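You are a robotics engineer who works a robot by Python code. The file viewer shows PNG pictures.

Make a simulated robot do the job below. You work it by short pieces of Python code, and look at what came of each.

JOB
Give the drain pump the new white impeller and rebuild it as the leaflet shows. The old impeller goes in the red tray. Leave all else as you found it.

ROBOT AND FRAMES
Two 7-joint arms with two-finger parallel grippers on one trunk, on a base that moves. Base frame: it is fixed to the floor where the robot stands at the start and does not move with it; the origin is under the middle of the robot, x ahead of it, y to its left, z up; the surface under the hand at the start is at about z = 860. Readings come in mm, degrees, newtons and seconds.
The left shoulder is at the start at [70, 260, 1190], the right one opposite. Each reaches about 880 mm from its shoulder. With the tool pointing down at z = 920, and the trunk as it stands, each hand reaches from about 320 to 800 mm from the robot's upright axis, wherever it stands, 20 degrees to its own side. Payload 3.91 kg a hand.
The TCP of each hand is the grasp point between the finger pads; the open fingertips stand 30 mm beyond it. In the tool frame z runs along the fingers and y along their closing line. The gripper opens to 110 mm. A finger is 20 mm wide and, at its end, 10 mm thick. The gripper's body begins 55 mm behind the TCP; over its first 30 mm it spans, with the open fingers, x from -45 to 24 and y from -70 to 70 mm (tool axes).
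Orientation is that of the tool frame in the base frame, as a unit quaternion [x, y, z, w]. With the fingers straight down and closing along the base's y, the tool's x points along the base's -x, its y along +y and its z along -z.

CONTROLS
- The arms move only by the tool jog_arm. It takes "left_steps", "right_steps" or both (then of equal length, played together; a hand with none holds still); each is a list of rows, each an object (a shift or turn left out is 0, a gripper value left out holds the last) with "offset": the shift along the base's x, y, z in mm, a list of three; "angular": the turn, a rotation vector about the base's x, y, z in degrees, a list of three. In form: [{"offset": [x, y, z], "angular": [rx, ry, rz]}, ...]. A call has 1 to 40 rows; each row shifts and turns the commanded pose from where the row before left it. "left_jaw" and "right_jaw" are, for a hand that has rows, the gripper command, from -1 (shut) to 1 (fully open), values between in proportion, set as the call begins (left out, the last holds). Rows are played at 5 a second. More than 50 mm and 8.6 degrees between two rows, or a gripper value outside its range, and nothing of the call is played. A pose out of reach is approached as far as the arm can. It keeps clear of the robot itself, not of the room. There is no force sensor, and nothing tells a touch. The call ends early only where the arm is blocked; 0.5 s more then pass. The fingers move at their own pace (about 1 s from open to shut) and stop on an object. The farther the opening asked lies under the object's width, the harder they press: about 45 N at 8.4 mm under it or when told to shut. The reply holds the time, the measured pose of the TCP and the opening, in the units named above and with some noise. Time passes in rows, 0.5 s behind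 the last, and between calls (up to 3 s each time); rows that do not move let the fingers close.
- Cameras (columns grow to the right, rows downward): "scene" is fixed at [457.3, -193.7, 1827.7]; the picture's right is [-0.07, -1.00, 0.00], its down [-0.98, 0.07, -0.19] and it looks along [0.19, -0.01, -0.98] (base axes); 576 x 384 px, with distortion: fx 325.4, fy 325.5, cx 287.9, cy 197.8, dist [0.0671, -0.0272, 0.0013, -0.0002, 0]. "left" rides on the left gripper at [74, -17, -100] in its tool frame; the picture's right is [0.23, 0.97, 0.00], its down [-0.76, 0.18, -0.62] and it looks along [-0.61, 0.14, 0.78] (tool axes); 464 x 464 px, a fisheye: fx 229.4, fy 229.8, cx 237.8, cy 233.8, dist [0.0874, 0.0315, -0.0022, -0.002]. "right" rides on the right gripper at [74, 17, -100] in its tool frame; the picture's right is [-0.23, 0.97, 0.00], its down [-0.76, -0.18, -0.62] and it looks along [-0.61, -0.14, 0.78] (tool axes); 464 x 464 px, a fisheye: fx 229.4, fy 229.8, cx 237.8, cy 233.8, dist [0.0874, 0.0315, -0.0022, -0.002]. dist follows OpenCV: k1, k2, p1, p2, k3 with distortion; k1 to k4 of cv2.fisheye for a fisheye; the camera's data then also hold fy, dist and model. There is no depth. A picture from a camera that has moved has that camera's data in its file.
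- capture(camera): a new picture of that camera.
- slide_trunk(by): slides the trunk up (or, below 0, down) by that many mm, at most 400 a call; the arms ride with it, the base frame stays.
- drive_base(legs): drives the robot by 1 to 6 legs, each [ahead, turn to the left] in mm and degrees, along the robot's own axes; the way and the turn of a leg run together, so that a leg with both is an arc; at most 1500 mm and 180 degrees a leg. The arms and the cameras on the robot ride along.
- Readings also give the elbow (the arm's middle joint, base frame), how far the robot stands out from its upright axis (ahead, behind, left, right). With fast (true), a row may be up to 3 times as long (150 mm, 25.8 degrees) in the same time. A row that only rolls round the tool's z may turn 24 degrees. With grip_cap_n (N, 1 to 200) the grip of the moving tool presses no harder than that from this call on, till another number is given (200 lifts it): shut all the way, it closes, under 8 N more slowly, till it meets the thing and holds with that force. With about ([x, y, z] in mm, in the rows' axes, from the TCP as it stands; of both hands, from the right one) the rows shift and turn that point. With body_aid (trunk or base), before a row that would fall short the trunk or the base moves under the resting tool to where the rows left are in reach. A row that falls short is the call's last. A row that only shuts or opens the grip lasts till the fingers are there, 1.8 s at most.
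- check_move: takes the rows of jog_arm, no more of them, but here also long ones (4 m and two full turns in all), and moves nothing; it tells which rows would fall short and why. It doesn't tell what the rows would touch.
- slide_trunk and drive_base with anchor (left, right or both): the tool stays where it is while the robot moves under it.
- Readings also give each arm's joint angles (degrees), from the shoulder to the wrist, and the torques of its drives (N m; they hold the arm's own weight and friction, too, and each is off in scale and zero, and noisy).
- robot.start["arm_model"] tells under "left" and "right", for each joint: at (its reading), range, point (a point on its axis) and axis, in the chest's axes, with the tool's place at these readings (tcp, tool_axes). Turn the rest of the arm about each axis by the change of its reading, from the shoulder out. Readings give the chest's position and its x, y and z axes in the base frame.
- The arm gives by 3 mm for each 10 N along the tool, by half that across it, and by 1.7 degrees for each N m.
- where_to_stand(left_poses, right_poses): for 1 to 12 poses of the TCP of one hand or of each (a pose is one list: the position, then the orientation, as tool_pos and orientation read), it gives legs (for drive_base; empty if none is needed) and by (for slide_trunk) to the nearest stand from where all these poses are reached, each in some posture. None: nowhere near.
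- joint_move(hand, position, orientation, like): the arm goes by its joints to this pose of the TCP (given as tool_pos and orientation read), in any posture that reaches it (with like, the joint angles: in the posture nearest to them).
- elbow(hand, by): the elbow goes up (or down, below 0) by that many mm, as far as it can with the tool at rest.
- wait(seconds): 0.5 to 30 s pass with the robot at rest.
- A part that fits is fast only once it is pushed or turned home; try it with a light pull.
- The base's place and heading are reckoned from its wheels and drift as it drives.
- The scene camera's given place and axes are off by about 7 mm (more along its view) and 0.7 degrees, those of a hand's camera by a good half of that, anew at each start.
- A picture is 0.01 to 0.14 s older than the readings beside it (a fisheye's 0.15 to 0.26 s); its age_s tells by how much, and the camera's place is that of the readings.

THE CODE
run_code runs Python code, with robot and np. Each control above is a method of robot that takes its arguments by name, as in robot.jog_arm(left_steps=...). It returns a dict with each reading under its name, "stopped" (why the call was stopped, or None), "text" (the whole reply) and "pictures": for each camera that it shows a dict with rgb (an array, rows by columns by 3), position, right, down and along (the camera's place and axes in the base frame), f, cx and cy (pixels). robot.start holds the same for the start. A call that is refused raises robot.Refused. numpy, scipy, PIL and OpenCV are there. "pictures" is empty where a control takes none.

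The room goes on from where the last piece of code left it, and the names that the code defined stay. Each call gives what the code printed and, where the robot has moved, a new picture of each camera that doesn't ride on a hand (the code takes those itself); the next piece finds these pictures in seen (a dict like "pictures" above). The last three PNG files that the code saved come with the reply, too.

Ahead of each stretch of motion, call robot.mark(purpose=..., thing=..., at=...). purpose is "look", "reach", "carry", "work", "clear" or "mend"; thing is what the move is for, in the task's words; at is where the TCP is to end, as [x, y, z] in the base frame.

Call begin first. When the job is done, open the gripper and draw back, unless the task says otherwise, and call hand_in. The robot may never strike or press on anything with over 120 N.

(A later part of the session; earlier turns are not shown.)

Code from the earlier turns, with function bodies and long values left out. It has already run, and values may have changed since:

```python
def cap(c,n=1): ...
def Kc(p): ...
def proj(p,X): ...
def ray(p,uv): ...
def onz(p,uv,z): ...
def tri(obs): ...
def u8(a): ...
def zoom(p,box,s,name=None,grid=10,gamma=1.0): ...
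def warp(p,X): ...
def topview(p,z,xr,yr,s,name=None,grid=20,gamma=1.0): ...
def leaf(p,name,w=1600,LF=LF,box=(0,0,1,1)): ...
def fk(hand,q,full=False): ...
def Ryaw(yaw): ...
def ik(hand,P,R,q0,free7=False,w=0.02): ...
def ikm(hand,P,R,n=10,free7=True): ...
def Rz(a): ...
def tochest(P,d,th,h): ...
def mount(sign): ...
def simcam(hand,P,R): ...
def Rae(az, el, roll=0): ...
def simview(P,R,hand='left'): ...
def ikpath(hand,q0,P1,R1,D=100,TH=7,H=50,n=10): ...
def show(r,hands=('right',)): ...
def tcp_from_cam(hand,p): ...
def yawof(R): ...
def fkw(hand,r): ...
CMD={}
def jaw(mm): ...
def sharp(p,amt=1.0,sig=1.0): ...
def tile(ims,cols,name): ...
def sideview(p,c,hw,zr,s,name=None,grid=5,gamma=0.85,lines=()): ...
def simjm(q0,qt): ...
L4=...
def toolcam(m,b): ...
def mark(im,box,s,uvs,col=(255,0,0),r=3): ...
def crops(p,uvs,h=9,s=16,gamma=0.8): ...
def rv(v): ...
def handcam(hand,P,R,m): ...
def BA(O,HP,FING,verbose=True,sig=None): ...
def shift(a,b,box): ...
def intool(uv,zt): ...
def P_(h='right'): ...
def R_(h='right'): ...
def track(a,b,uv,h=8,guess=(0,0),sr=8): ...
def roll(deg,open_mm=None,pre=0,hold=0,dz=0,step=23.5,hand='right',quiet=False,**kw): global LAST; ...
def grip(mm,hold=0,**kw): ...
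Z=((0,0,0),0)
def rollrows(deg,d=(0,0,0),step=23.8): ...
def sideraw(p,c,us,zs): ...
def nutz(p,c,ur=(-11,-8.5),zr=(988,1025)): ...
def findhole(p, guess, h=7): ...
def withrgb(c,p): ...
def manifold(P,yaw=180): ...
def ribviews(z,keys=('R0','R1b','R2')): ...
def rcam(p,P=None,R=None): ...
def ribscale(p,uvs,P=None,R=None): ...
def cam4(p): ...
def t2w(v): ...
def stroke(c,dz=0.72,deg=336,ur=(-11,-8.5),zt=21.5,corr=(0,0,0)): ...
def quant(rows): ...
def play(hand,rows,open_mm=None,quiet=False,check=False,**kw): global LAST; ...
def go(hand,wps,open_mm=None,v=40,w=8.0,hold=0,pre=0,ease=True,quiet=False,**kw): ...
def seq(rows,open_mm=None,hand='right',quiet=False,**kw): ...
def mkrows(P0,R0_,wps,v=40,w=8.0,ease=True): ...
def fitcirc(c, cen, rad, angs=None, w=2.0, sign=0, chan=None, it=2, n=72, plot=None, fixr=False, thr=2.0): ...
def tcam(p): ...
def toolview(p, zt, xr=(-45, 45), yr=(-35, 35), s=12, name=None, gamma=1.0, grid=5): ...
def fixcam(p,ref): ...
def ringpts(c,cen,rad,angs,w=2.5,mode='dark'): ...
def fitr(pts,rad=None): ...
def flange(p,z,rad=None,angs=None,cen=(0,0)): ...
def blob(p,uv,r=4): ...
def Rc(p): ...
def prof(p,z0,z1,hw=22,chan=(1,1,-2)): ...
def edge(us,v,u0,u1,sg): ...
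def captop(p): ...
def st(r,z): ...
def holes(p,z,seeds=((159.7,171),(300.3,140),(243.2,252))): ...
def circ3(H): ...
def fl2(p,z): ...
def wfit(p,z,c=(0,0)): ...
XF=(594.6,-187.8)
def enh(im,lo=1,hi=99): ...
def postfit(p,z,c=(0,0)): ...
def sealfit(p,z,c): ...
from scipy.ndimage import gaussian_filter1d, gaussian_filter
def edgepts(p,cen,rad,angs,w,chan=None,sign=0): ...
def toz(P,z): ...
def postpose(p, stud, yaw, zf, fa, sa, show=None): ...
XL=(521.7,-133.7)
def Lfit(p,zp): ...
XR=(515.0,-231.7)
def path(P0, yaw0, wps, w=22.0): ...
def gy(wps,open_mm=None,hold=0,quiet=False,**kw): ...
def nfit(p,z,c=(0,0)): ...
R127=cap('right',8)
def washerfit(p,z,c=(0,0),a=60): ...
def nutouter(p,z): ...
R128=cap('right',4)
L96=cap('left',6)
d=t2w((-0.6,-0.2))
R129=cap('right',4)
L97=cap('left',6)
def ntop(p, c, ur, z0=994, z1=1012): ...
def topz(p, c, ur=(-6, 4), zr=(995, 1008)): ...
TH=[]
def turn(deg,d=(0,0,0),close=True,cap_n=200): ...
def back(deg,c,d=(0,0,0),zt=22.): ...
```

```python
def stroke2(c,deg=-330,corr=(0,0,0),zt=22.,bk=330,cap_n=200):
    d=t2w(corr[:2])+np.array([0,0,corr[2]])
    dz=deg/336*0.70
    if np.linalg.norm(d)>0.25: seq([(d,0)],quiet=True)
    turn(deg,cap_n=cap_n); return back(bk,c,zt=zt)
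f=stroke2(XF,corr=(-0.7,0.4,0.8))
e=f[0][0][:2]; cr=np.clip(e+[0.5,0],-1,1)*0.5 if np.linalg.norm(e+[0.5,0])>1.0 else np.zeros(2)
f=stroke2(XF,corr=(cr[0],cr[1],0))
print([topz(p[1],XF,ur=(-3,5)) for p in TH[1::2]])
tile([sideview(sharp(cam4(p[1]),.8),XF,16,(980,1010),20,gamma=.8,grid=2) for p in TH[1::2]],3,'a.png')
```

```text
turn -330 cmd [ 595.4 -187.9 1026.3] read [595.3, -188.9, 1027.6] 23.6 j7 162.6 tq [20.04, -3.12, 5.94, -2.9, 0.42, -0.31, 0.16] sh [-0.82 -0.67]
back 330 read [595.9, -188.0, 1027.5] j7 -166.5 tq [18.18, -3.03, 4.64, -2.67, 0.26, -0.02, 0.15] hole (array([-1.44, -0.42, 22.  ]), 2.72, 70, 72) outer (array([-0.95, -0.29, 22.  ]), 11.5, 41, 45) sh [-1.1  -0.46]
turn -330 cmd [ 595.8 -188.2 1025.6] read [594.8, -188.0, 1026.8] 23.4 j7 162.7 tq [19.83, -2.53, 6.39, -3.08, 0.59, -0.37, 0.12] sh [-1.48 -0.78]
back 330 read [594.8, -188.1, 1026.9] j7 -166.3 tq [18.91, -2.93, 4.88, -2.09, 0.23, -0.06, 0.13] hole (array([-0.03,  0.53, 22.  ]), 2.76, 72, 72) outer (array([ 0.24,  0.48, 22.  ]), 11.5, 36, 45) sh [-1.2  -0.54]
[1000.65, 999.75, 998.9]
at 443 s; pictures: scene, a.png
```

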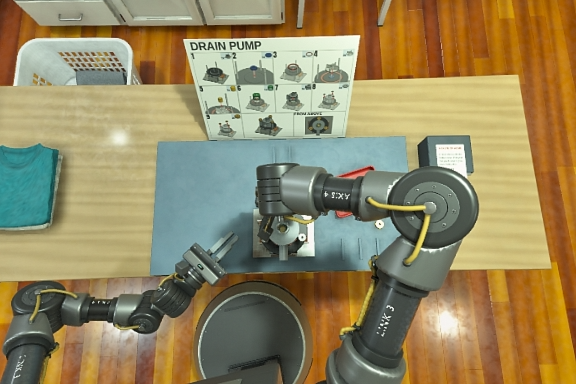

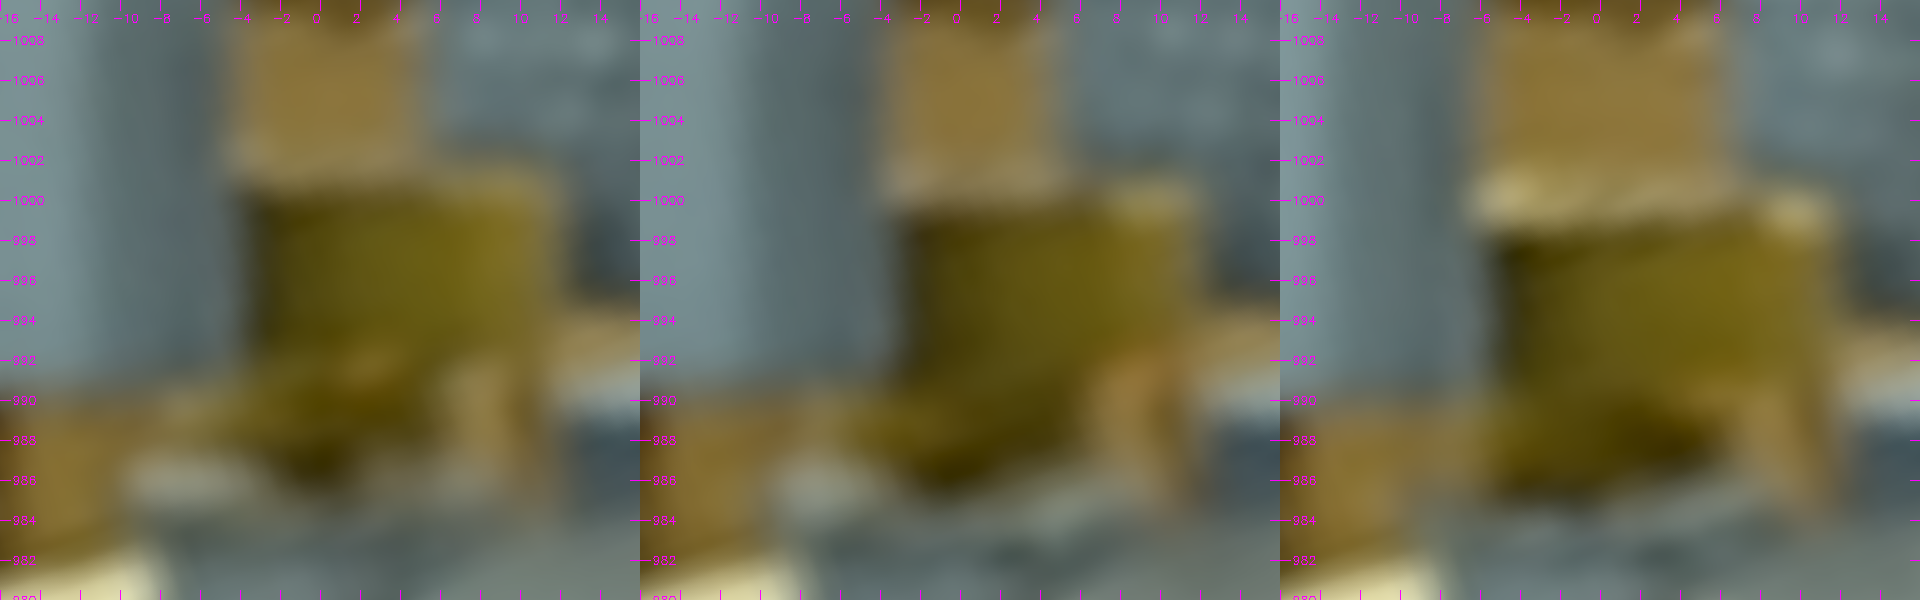

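```python
r=turn(-200,(-0.3,0,-0.9))
print(topz(TH[-1][1],XF,ur=(-3,5)))
if abs(r['right_joint torques'][6]-0.1)<0.15:
    r=turn(-110,(-0.2,0,-0.2),close=False)
tile([sideview(sharp(cam4(p),.8),XF,16,(978,1008),20,gamma=.8,grid=2) for p in (L4,TH[-2][1],TH[-1][1])],3,'a.png')
```

```text
turn -200 cmd [ 595.5 -188.2 1024.3] read [596.8, -188.7, 1026.0] 22.1 j7 32.8 tq [17.07, -2.2, 4.39, -0.37, 0.82, 0.73, 0.15] sh [-0.98 -0.32]
998.85
turn -110 cmd [ 595.3 -188.2 1023.9] read [595.2, -187.9, 1025.0] 22.1 j7 142.7 tq [17.48, -2.37, 5.51, -1.64, 0.81, 0.5, 0.13] sh [-1.09 -0.46]
at 448 s; pictures: scene, a.png
```

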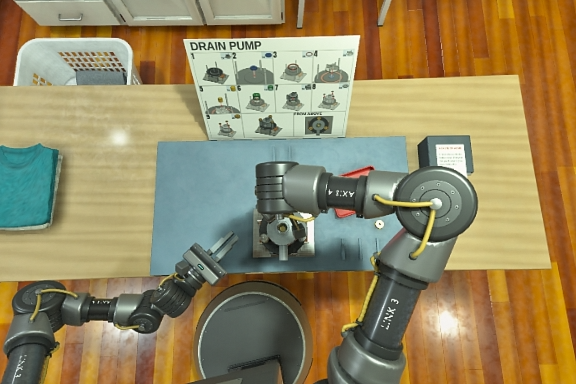

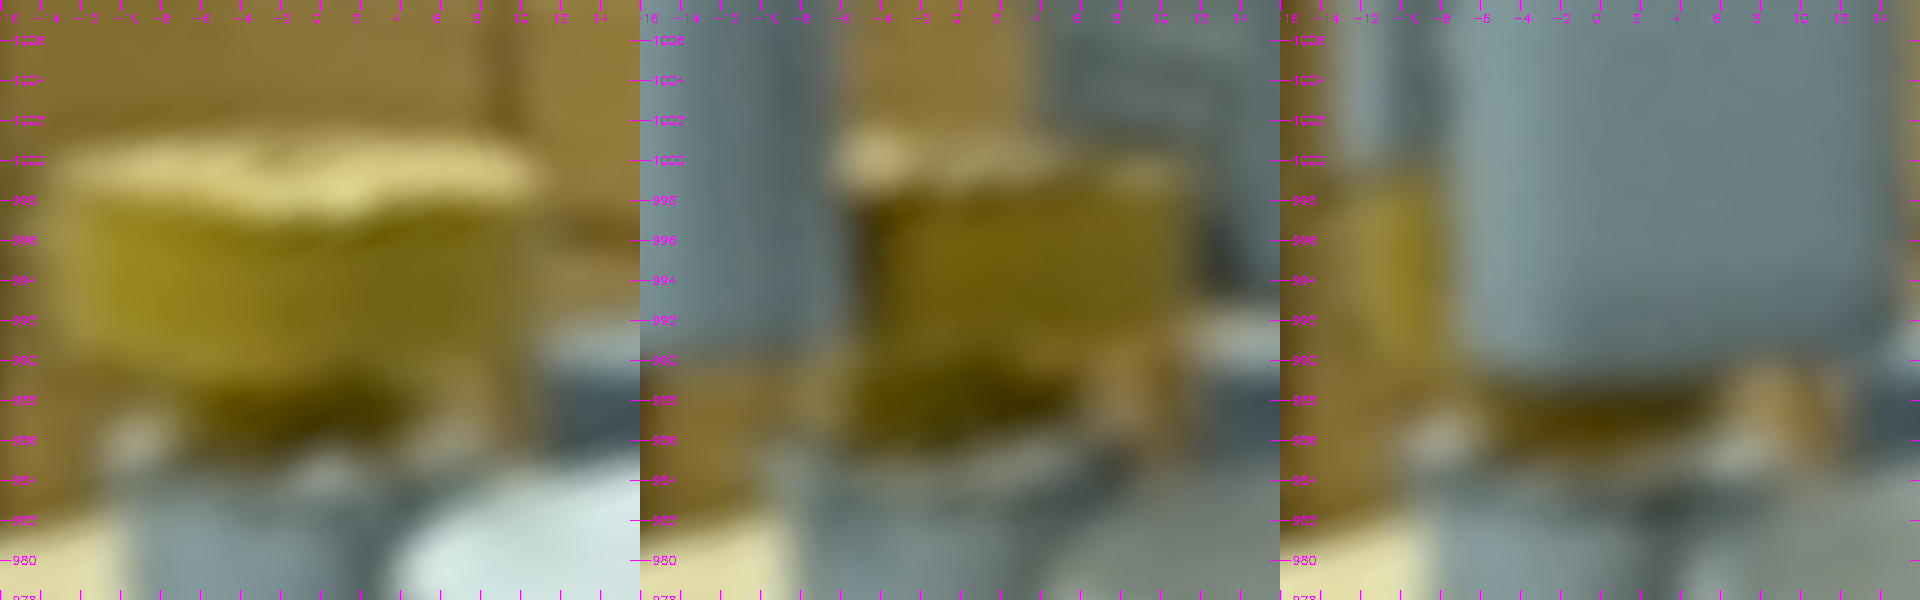

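```python
robot.mark(purpose='clear',thing='first nut',at=[595.3,-188.2,1055])
r=seq([Z],open_mm=33,quiet=True)
robot.mark(purpose='reach',thing='second nut',at=[542.1,-461.3,905.5])
P=P_().copy()
r=gy([((P[0],P[1],1046),42,14),((590,-220,1060),58,30),((568,-340,1030),85,45),((547,-445,965),115,40),((542.1,-461.3,935),136,22),((542.1,-461.3,918),140,12)],open_mm=34,hold=3)
R130=cap('right',4); L98=cap('left',8)
print(nfit(R130,34.5),nutouter(R130,34.5)); cam4(L98); print(L98['sh'],topz(L98,XF),topz(L4,XF))
tile([toolview(R130,34.5,(-20,22),(-21,21),14,gamma=.8)]+[sideview(sharp(cam4(p),.8),XF,16,(978,1008),20,gamma=.8,grid=2) for p in (L4,L98)],3,'a.png')
```

```text
cmd [542.1, -461.3, 918.0] right t 452.7 [541.0, -460.7, 918.3] yaw 139.4 z [-0.001, 0.003, -1.0] open 33.2 q [113.4, 75.5, -131.3, 112.5, -70.7, -1.6, -8.0] tq [11.48, -7.26, 5.32, -0.67, 0.2, -0.1, 0.12]
((array([ 1.71, -0.72, 34.5 ]), 2.6, 72, 72), (array([ 2.46, -0.53, 34.5 ]), 11.89, 43, 47)) (array([ 1.74, -0.37, 34.5 ]), 11.5, 45, 45)
[-1.58 -0.33] 997.3 997.4
at 453 s; pictures: scene, a.png
```

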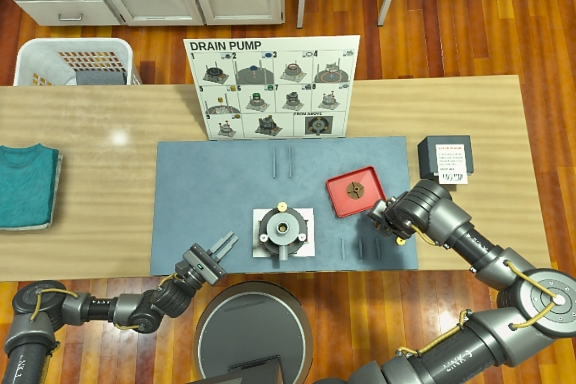

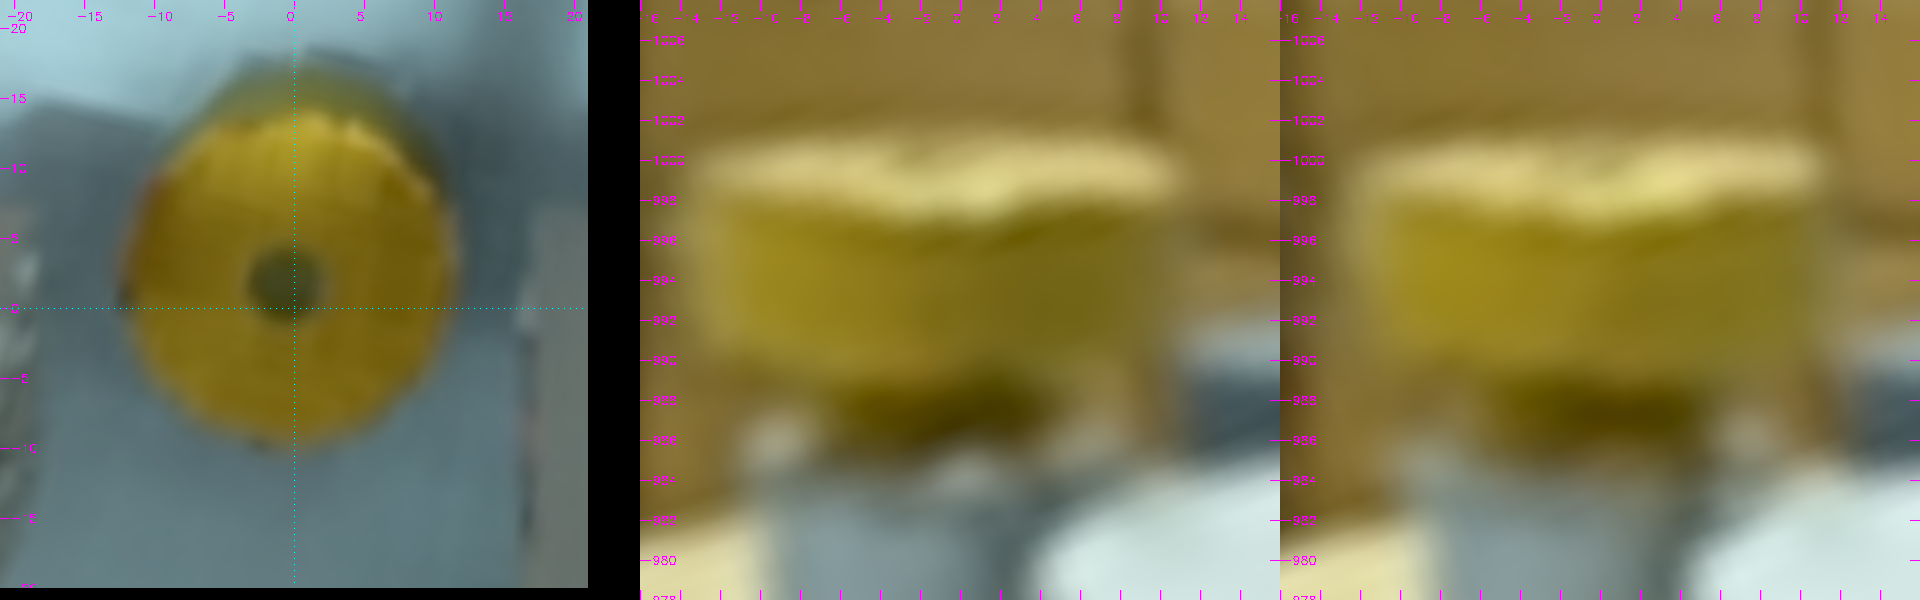

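```python
d=t2w((1.9,-0.5))
r=seq([((d[0]*.5,d[1]*.5,-4.5),0),((d[0]*.5,d[1]*.5,-5),0),((0,0,-3),0),Z,Z],quiet=True)
R131=cap('right',3); f=nutouter(R131,22.); print(r['right_tool_pos'],nfit(R131,22.),f)
d=t2w((f[0][0]*0.7,f[0][1]*0.6))
assert np.linalg.norm(d)<2
r=seq([((d[0],d[1],0),0),Z],open_mm=0,grip_cap_n=200)
assert 21<r['right_opening']<24.5
P=P_().copy()
robot.mark(purpose='carry',thing='second nut onto the left stud',at=[521.9,-134,1027])
r=gy([((P[0],P[1],930),144,14),((540,-445,995),166,35),((534,-360,1055),196,42),((527,-230,1072),238,42),((522.5,-145,1066),272,32),((521.9,-134,1052),286,12),((521.9,-134,1040),289,7)],hold=3)
R132=cap('right',8); L99=cap('left',8); print(nutouter(R132,22.),washerfit(R132,50.5))
tile([toolview(R132,50.5,(-8,14),(-11,13),26,grid=2),toolview(R132,22,(-14,14),(-13,13),22,grid=2),sideview(sharp(cam4(L99),.8),XL,17,(982,1018),18,gamma=.8,grid=2)],3,'a.png')
```

```text
[544.0, -463.2, 906.8] ((array([-0.5 ,  0.85, 22.  ]), 2.74, 72, 72), (array([ 0.1 ,  0.88, 22.  ]), 11.86, 42, 47)) (array([-0.28,  0.84, 22.  ]), 11.5, 39, 45)
cmd [543.4, -462.4, 905.5] right t 454.8 [542.9, -463.9, 905.8] yaw 140.0 z [0.0, -0.0, -1.0] open 23.0 q [110.9, 75.2, -130.3, 111.4, -69.5, -2.2, -9.1] tq [11.52, -6.73, 5.22, -0.62, 0.2, -0.02, 0.12]
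cmd [521.9, -134.0, 1040.0] right t 459.9 [520.7, -132.7, 1038.9] yaw 288.7 z [-0.001, -0.002, -1.0] open 23.0 q [118.2, 27.4, -113.9, 132.7, -66.0, 11.6, -89.2] tq [17.95, -1.52, 4.66, -2.07, 0.16, -0.05, 0.13]
(array([-0.63,  0.52, 22.  ]), 11.5, 37, 45) (array([-0.75, -2.16, 50.5 ]), 9.6, 23, 41)
at 460 s; pictures: scene, a.png
```

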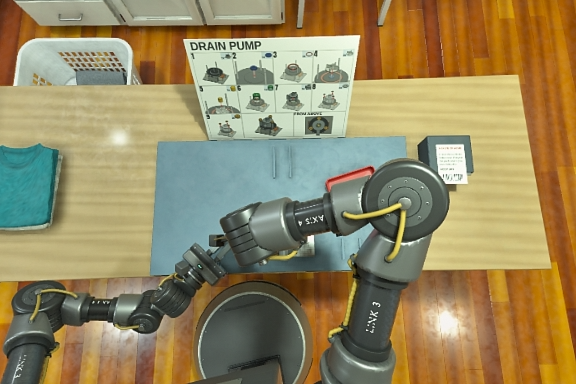

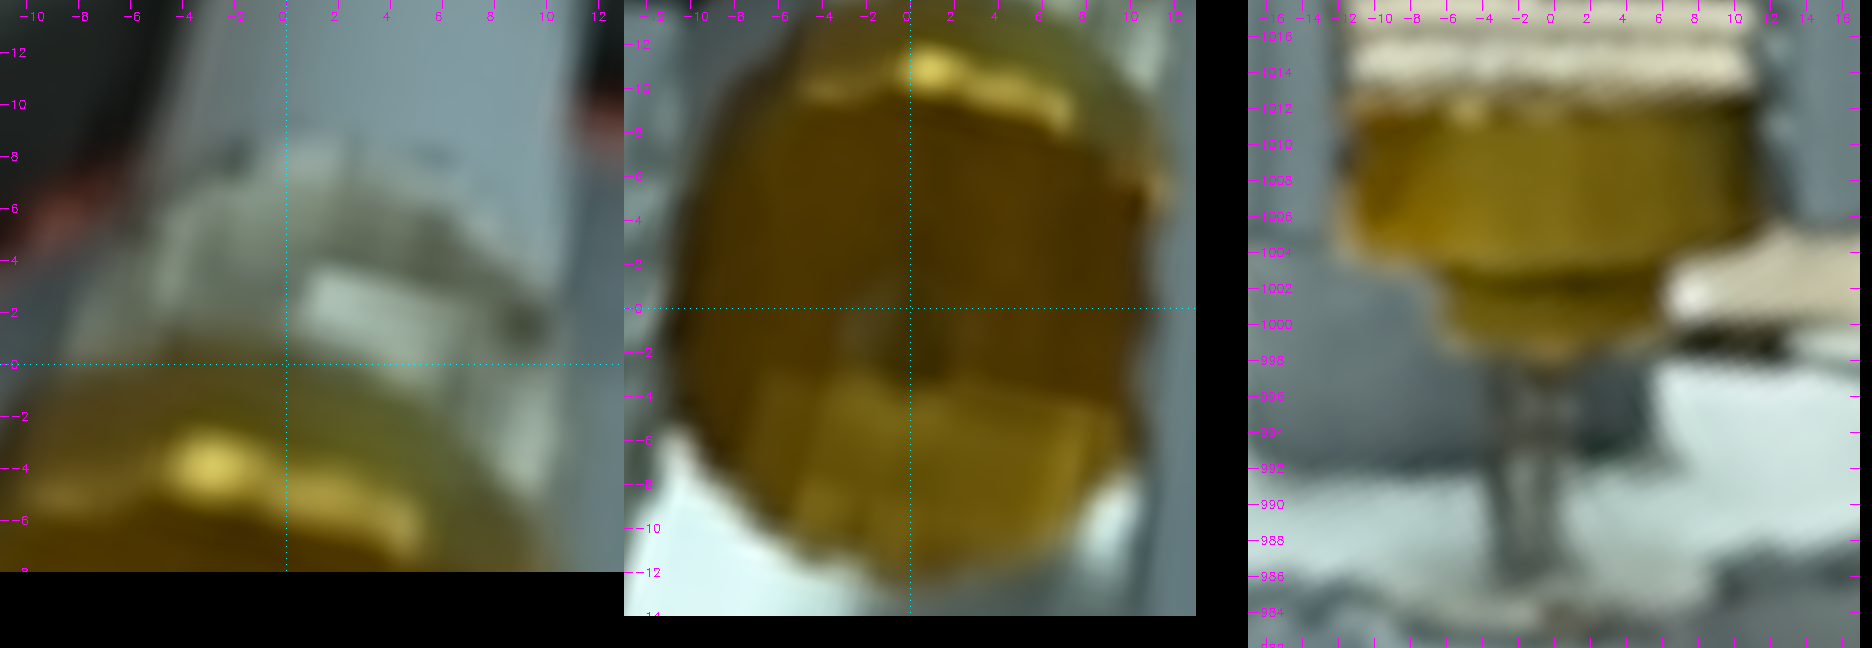

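```python
FL=np.arange(-55,56,1.5); SL=np.r_[-40:-14:1.5,14:40:1.5]
print(postpose(R132,'L',289,22+1012.5-930.5,FL,SL))
print('F ref',postpose(R127,'F',285,22+1014.5-930.5,np.arange(-110,-20,1.5),np.arange(-100,-40,1.5))[1:3], postpose(R129,'F',285,22+1002.1-930.5,np.arange(-110,-20,1.5),np.arange(-100,-40,1.5))[1:3])
def footfit(p,z,c=(0,0)): return fitcirc(tcam(p),(c[0],c[1],z),8.9,angs=np.arange(-60,61,3.),w=3,fixr=True,sign=-1,thr=0.8)
print(footfit(R132,22+1012.5-934),footfit(R127,22+1014.5-934),footfit(R129,22+1002.1-934))
print(washerfit(R132,49,(-1,1),a=50),washerfit(R129,38.3,(0,0),a=40))
tile([zoom(p,(200,130,280,225),10) for p in (R132,R127)],2,'a.png')
```

```text
(array([  0.38,   1.44, 107.34,  -2.3 ]), 'foot', array([-0.75,  1.14]), 'rim', array([1.24, 1.69]), 0.27)
F ref ('foot', array([-0.34,  0.9 ])) ('foot', array([-1.95, -0.41]))
(array([ -1.32,   0.87, 100.5 ]), 8.9, 29, 41) (array([ -0.47,   0.83, 102.5 ]), 8.9, 32, 41) (array([-2.13, -0.52, 90.1 ]), 8.9, 34, 41)
(array([-1.61,  0.66, 49.  ]), 9.6, 25, 34) (array([-1.48, -0.72, 38.3 ]), 9.6, 20, 27)
at 460 s; pictures: a.png
```

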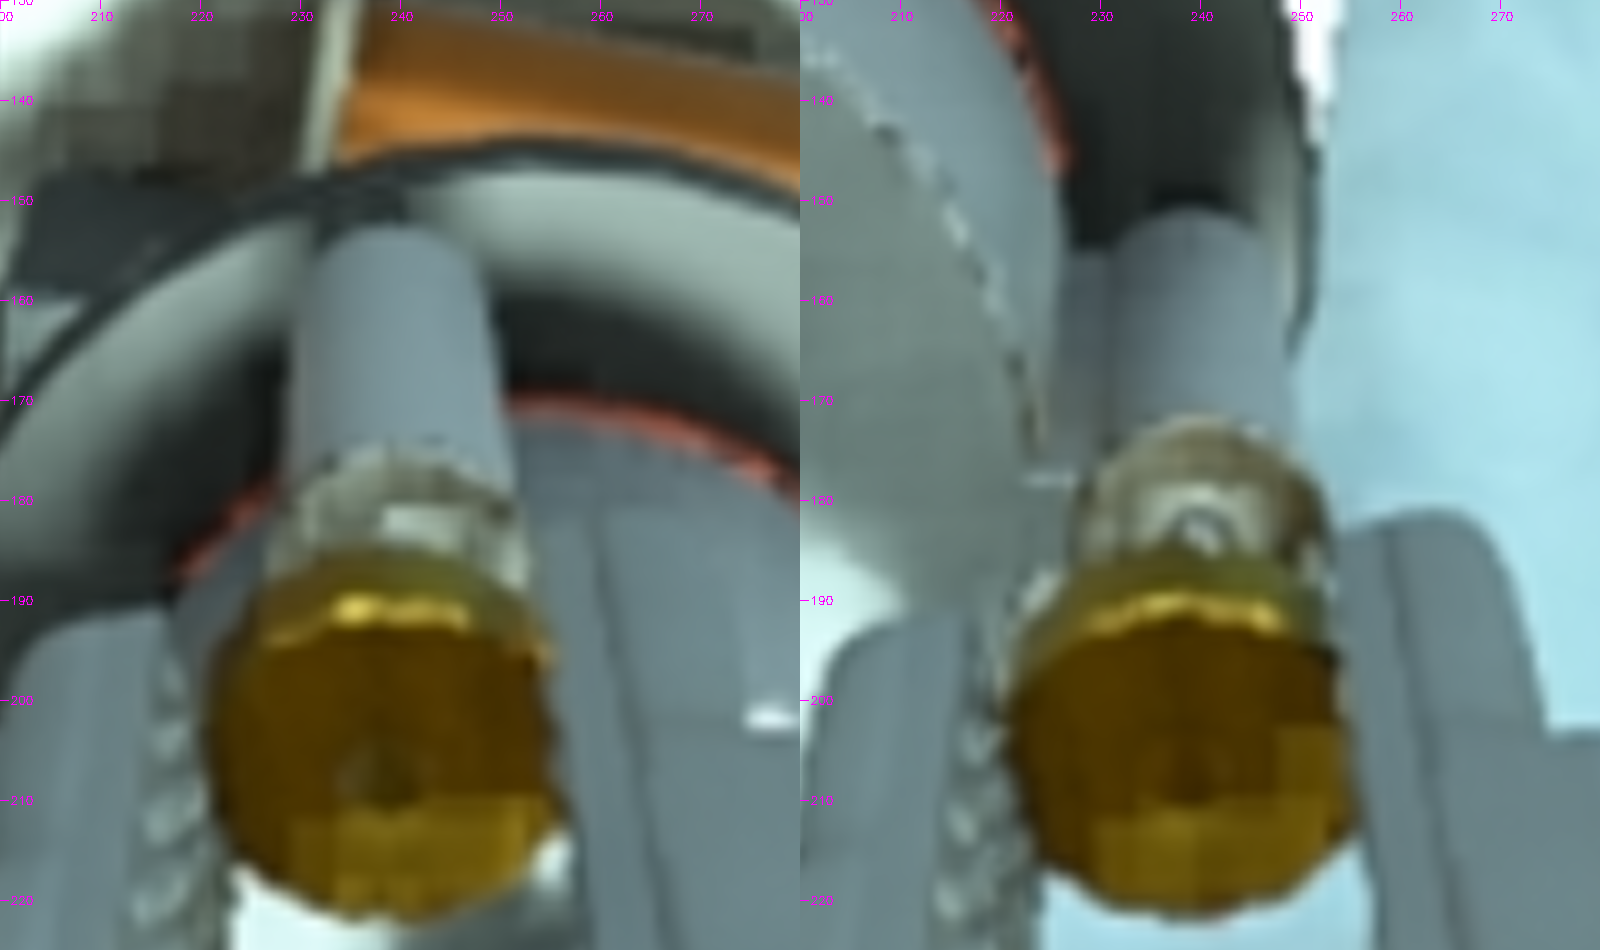

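```python
d=t2w((0.5,1.1))
r=seq([((d[0],d[1],0),0),Z,((0,0,-1.3),0),((0,0,-1.4),0),((0,0,-1.5),0),Z,Z])
R133=cap('right',4); L100=cap('left',6)
print(footfit(R133,96.5),nutouter(R133,22))
tile([sideview(sharp(cam4(p),.8),XL,17,(982,1018),18,gamma=.8,grid=2) for p in (L99,L100)],2,'a.png')
```

```text
cmd [522.8, -133.2, 1035.8] right t 461.4 [521.9, -133.0, 1037.0] yaw 288.7 z [-0.001, -0.002, -1.0] open 23.0 q [117.7, 27.2, -114.0, 132.5, -66.0, 11.2, -89.3] tq [17.61, -0.65, 4.45, -2.41, 0.16, -0.02, 0.07]
(array([-1.74, -0.2 , 96.5 ]), 8.9, 32, 41) (array([-0.51,  0.42, 22.  ]), 11.5, 36, 45)
at 461 s; pictures: scene, a.png
```

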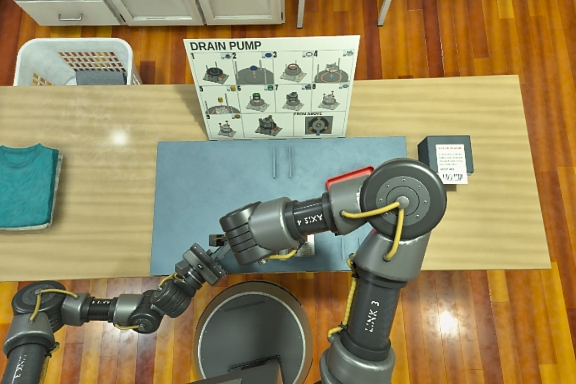

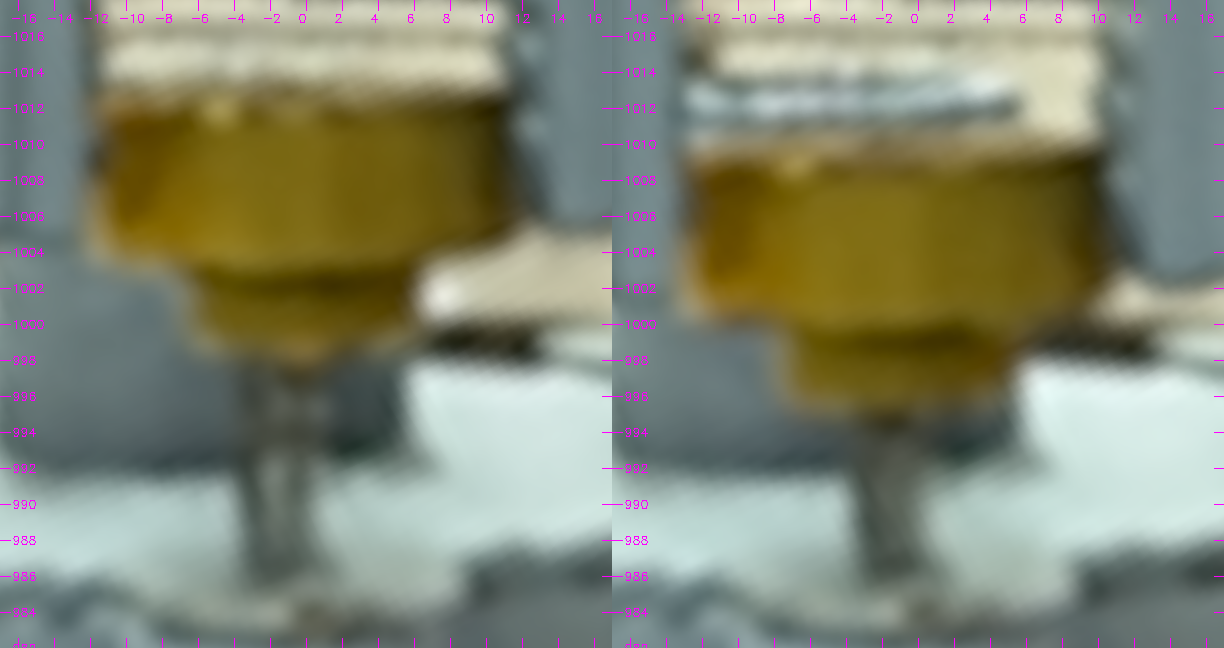

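```python
r=seq([((0,0,-2.4),0),((0,0,-2.6),0),((0,0,-2.2),0),((0,0,-1.7),0),Z,Z])
L101=cap('left',6); cam4(L101)
def ztop(p,c,ur):
    return [float(v) for v in nutz(p,c,ur,(985,1012))]
print(ztop(L4,XL,(-6,4)),ztop(L101,XL,(-6,4)),L101['sh'])
robot.mark(purpose='work',thing='second nut screwed down',at=[522,-134,1024])
n0=len(TH)
r=turn(-253,(-0.7,-0.8,-0.3),close=False)
f=back(330,XL,(0,0,0.8))
print(ztop(TH[-1][1],XL,(-2,5)))
tile([sideview(sharp(cam4(p),.8),XL,16,(980,1010),20,gamma=.8,grid=2) for p in (L4,L101,TH[-1][1])],3,'a.png')
```

```text
cmd [522.8, -133.2, 1026.9] right t 462.7 [520.6, -133.2, 1029.3] yaw 288.7 z [0.0, 0.0, -1.0] open 21.7 q [116.6, 27.2, -114.4, 132.4, -65.9, 9.9, -89.5] tq [17.13, -0.29, 3.34, -1.33, -0.3, 0.03, 0.11]
[985.2, 997.7, 0.41999998688697815] [988.0, 1000.3, 0.4300000071525574] [-0.96 -0.76]
turn -253 cmd [ 522.1 -134.  1026.1] read [521.9, -133.3, 1028.0] 21.7 j7 163.0 tq [17.32, -0.87, 4.38, -2.18, 0.71, -0.4, 0.12] sh [0. 0.]
back 330 read [521.2, -134.0, 1027.0] j7 -166.8 tq [17.28, -1.49, 4.13, -2.33, 0.18, 0.01, 0.1] hole (array([-0.94,  0.05, 22.  ]), 2.75, 72, 72) outer (array([-0.68,  0.03, 22.  ]), 11.5, 41, 45) sh [-0.7  -0.56]
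[986.6, 988.3, 0.1599999964237213]
at 470 s; pictures: scene, a.png
```

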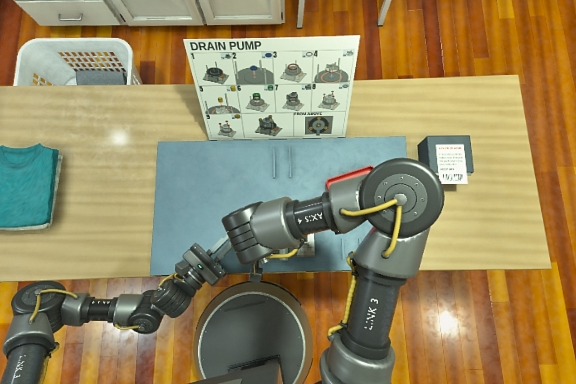

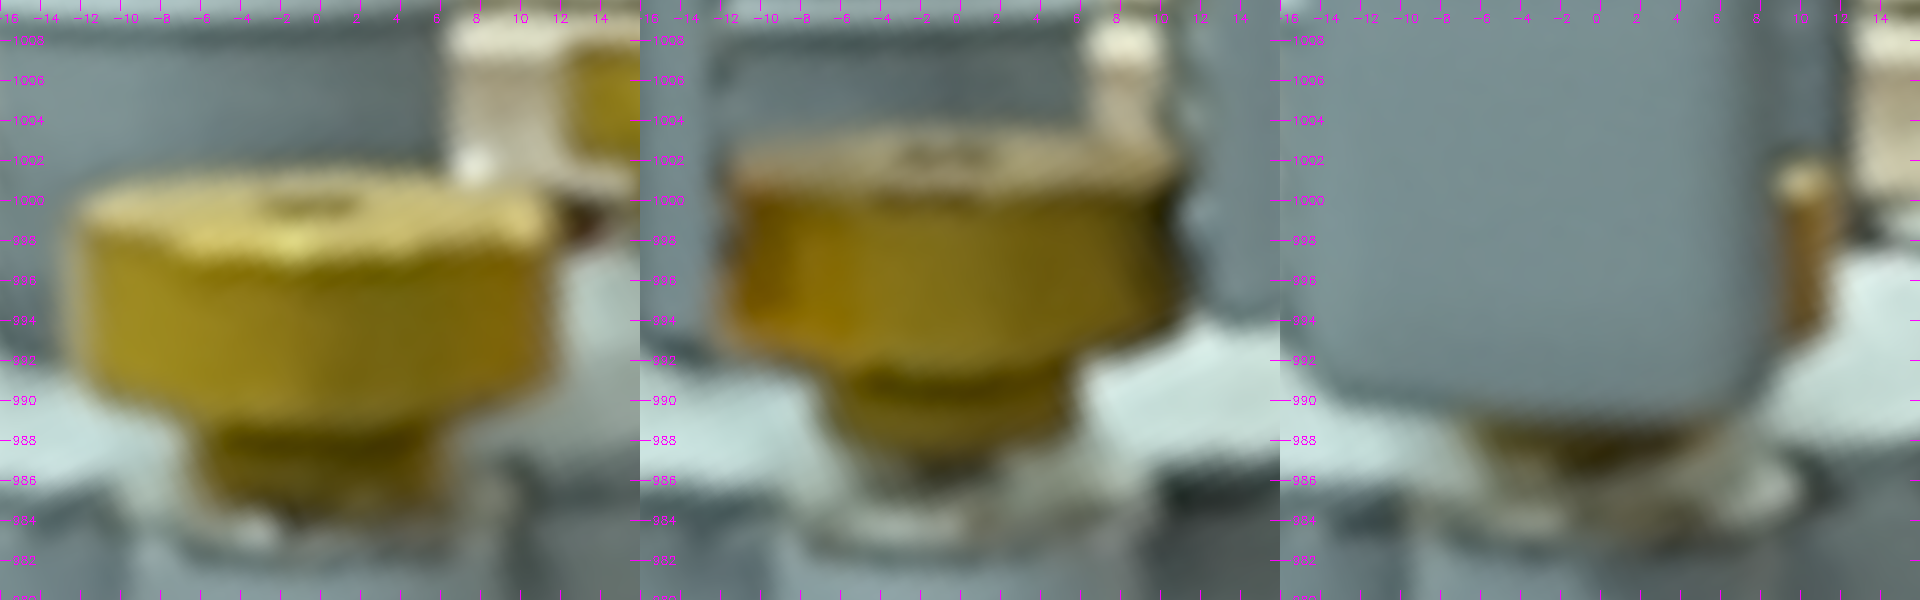

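```python
def stroke3(c,corr=(0,0)):
    d=t2w(corr)
    if np.linalg.norm(d)>0.25: seq([(d,0)],quiet=True)
    turn(-330,(0,0,-0.6)); return back(330,c,(0,0,0.55))
def cr(f):
    e=f[0][0][:2]+[0.6,0]; return np.clip(e,-1.2,1.2)*0.5 if np.linalg.norm(e)>1.1 else np.zeros(2)
f=stroke3(XL); f=stroke3(XL,cr(f))
r=turn(-190,(0,0,-0.4))
if abs(r['right_joint torques'][6]-0.1)<0.12:
    r=turn(-80,(0,0,-0.2),close=False)
tile([sideview(sharp(cam4(p),.8),XL,16,(980,1010),20,gamma=.8,grid=2) for p in (L4,TH[-2][1],TH[-1][1])],3,'a.png')
```

```text
turn -330 cmd [ 522.1 -134.  1025.6] read [522.1, -136.0, 1026.0] 23.7 j7 163.2 tq [17.27, -1.71, 5.1, -2.79, 0.66, -0.11, 0.16] sh [-0.45 -0.88]
back 330 read [522.6, -133.6, 1027.0] j7 -166.8 tq [17.22, -1.42, 4.53, -2.38, 0.21, -0.07, 0.12] hole (array([-1.1 , -0.16, 22.  ]), 2.76, 72, 72) outer (array([-0.85, -0.08, 22.  ]), 11.5, 39, 45) sh [-0.51 -0.71]
turn -330 cmd [ 522.1 -134.  1024.9] read [521.2, -134.7, 1025.4] 23.5 j7 163.1 tq [17.89, -1.29, 5.11, -2.22, 0.67, -0.22, 0.01] sh [-0.79 -0.72]
back 330 read [521.8, -133.4, 1026.7] j7 -166.9 tq [17.24, -1.53, 4.45, -2.32, 0.1, 0.09, 0.12] hole (array([-0.37,  0.12, 22.  ]), 3.02, 57, 72) outer (array([-0.5, -0. , 22. ]), 11.5, 42, 45) sh [-0.73 -0.48]
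turn -190 cmd [ 522.1 -134.  1024.7] read [523.3, -134.1, 1026.4] 22.1 j7 23.3 tq [15.46, -2.02, 3.91, -0.85, 0.86, 0.6, 0.11] sh [-0.55 -0.35]
turn -80 cmd [ 522.1 -134.  1024.3] read [523.2, -135.6, 1026.0] 22.1 j7 103.3 tq [16.56, -1.05, 4.85, -1.37, 0.94, 0.12, 0.12] sh [-0.67 -0.69]
at 491 s; pictures: scene, a.png
```

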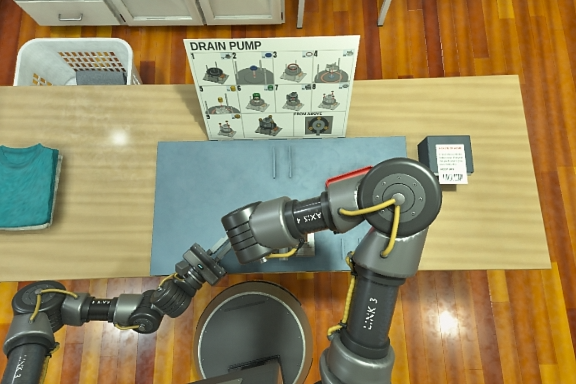

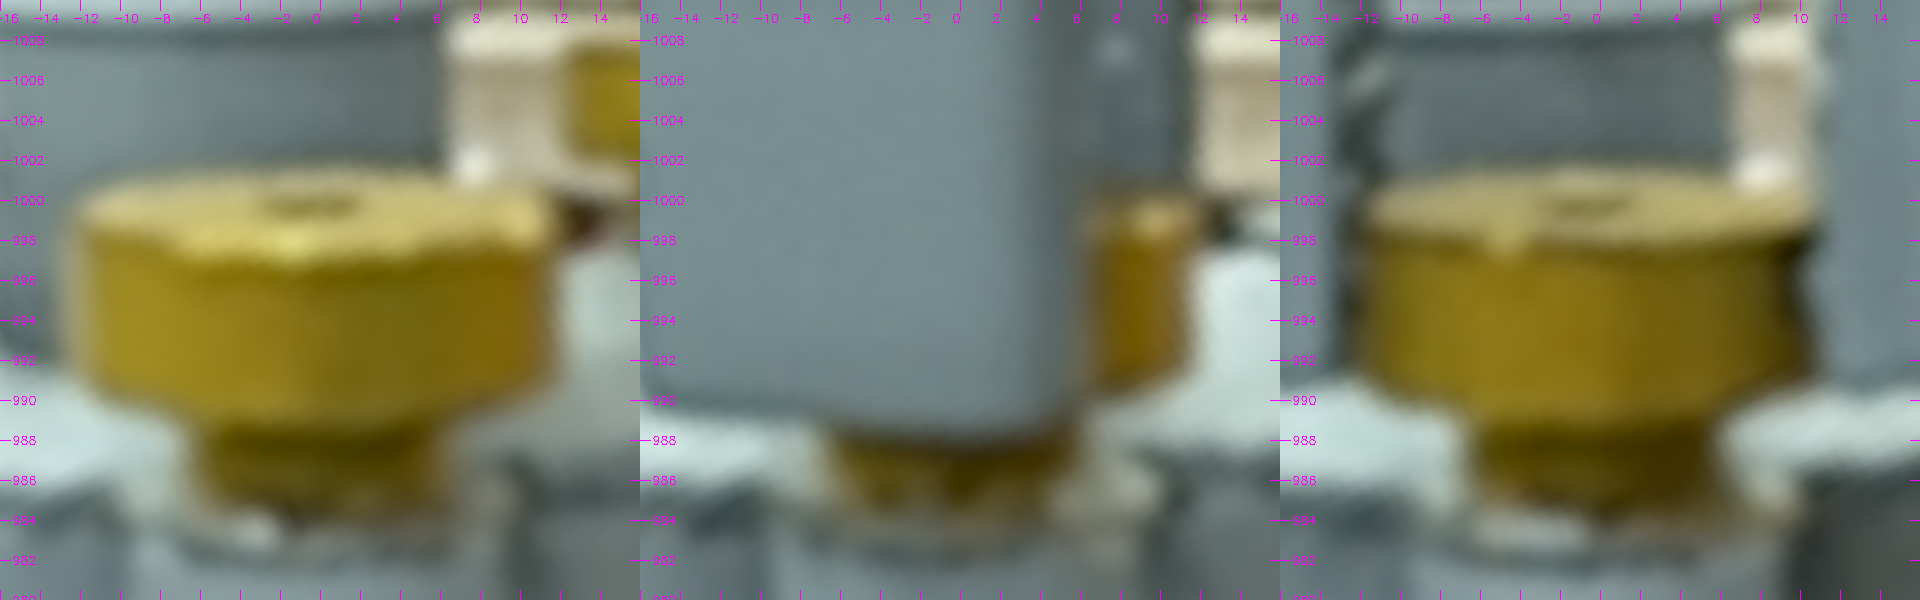

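```python
robot.mark(purpose='clear',thing='second nut',at=[522.1,-134,1055])
r=seq([Z],open_mm=33,quiet=True)
P=P_().copy(); N=(490,-515)
def chk(wps):
    rows=quant(mkrows(*CMD['right'],[(p,Ryaw(y),v) for p,y,v in wps],40,8.3,True))
    return len(rows),robot.check_move(right_steps=rows)['text'][:260]
for yw in (109,139,169):
    y=lambda t:96+(yw-96)*t
    base=[((P[0],P[1],1046),y(.05),14),((521,-165,1062),y(.15),30),((515,-290,1055),y(.4),45)]
    print(yw,'low',chk(base+[((508,-390,975),y(.7),45),((500,-460,930),y(.9),35),((492,-505,922),yw,20),((N[0],N[1],920),yw,12),((N[0],N[1],905.5),yw,12)]))
    print(yw,'out',chk(base+[((535,-400,990),y(.7),45),((535,-490,945),y(.9),35),((505,-512,925),yw,20),((N[0],N[1],920),yw,12),((N[0],N[1],905.5),yw,12)]))
```

```text
109 low (17, 'every row is in reach')
109 out (17, 'every row is in reach')
139 low (17, 'every row is in reach')
139 out (17, 'every row is in reach')
169 low (17, 'every row is in reach')
169 out (17, 'every row is in reach')
at 491 s; pictures: scene
```

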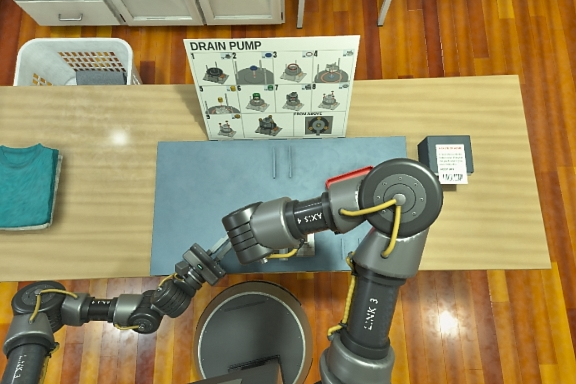

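```python
robot.mark(purpose='reach',thing='third nut',at=[490,-515,905.5])
yw=169; y=lambda t:96+(yw-96)*t
r=gy([((P[0],P[1],1046),y(.05),14),((521,-165,1062),y(.15),30),((515,-290,1055),y(.4),45),((508,-390,975),y(.7),45),((500,-460,934),y(.9),30),((492,-505,925),yw,16),((N[0],N[1],920),yw,8)],open_mm=34,hold=3)
R134=cap('right',4); L102=cap('left',8); cam4(L102)
print(nfit(R134,36.5),nutouter(R134,36.5),L102['sh'])
tile([toolview(R134,36.5,(-20,22),(-21,21),14,gamma=.8)]+[sideview(sharp(cam4(p),.8),XL,16,(978,1008),20,gamma=.8,grid=2) for p in (L4,L102)],3,'a.png')
```

```text
cmd [490.0, -515.0, 920.0] right t 495.2 [490.3, -515.6, 919.2] yaw 168.7 z [-0.002, 0.002, -1.0] open 33.3 q [116.7, 88.6, -129.6, 113.4, -77.8, -4.4, -47.8] tq [8.14, -8.86, 5.37, 0.07, 0.22, -0.08, 0.13]
((array([ 0.37, -0.01, 36.5 ]), 2.61, 48, 72), (array([ 1.24,  0.46, 36.5 ]), 12.0, 43, 47)) (array([ 0.64,  0.35, 36.5 ]), 11.5, 41, 45) [-1.08 -0.5 ]
at 495 s; pictures: scene, a.png
```

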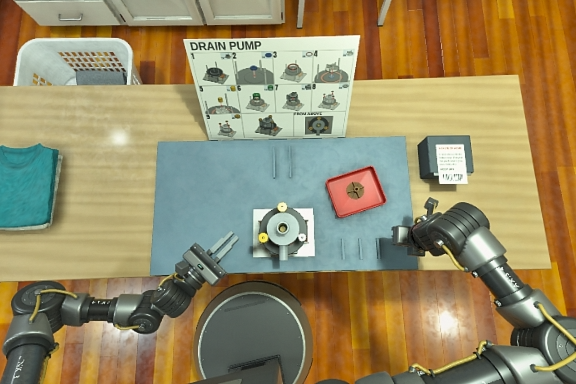

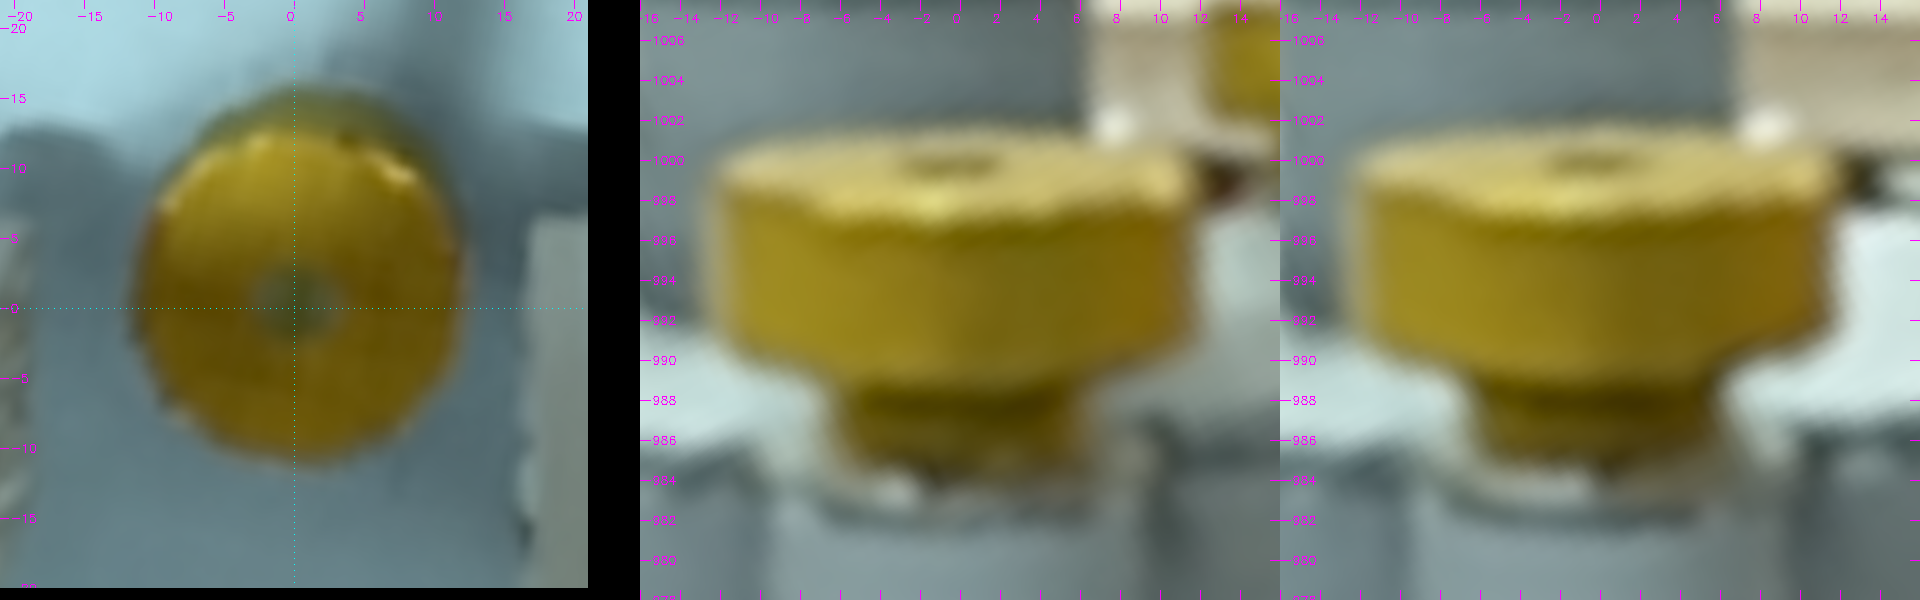

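```python
d=t2w((1.2,0.2))
r=seq([((d[0]*.5,d[1]*.5,-5),0),((d[0]*.5,d[1]*.5,-5.5),0),((0,0,-3.5),0),Z,Z],quiet=True)
R135=cap('right',3); f=nutouter(R135,22.); print(r['right_tool_pos'],nfit(R135,22.),f)
d=t2w((f[0][0]*0.7,f[0][1]*0.6))
assert np.linalg.norm(d)<2
r=seq([((d[0],d[1],0),0),Z],open_mm=0,grip_cap_n=200)
assert 21<r['right_opening']<24.5
P=P_().copy()
robot.mark(purpose='carry',thing='third nut onto the right stud',at=[515,-231.7,1027])
r=gy([((P[0]+1,P[1]+2,922),171,9),((500,-470,936),184,25),((508,-400,985),206,40),((512,-320,1052),236,42),((514.5,-250,1066),262,32),((515,-232,1054),277,14),((515,-231.7,1041.5),280,7)],hold=3)
R136=cap('right',8); L103=cap('left',8); print(nutouter(R136,22.),washerfit(R136,51.5))
tile([toolview(R136,51.5,(-8,14),(-11,13),26,grid=2),toolview(R136,22,(-14,14),(-13,13),22,grid=2),sideview(sharp(cam4(L103),.8),XR,17,(982,1018),18,gamma=.8,grid=2)],3,'a.png')
zoom(R136,(160,90,320,250),5,'b.png');
```

```text
[490.9, -516.2, 907.2] ((array([-0.51, -0.8 , 22.  ]), 2.45, 64, 72), (array([ 0.33, -0.47, 22.  ]), 11.72, 43, 47)) (array([ 0.05, -0.51, 22.  ]), 11.5, 40, 45)
cmd [491.2, -515.1, 906.0] right t 497.1 [491.9, -515.3, 906.9] yaw 168.7 z [0.0, 0.002, -1.0] open 23.4 q [114.5, 87.9, -130.7, 112.4, -74.6, -5.2, -48.5] tq [7.96, -7.33, 5.28, -0.19, 0.14, 0.06, 0.04]
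cmd [515.0, -231.7, 1041.5] right t 501.4 [515.3, -231.8, 1042.7] yaw 280.0 z [0.001, 0.002, -1.0] open 23.4 q [122.2, 44.1, -119.5, 138.3, -69.1, 10.6, -92.8] tq [15.61, -3.66, 4.36, -2.21, 0.2, -0.03, 0.09]
(array([-0.14,  0.36, 22.  ]), 11.5, 44, 45) (array([ 1.17,  0.26, 51.5 ]), 9.6, 25, 41)
at 501 s; pictures: scene, a.png, b.png
```

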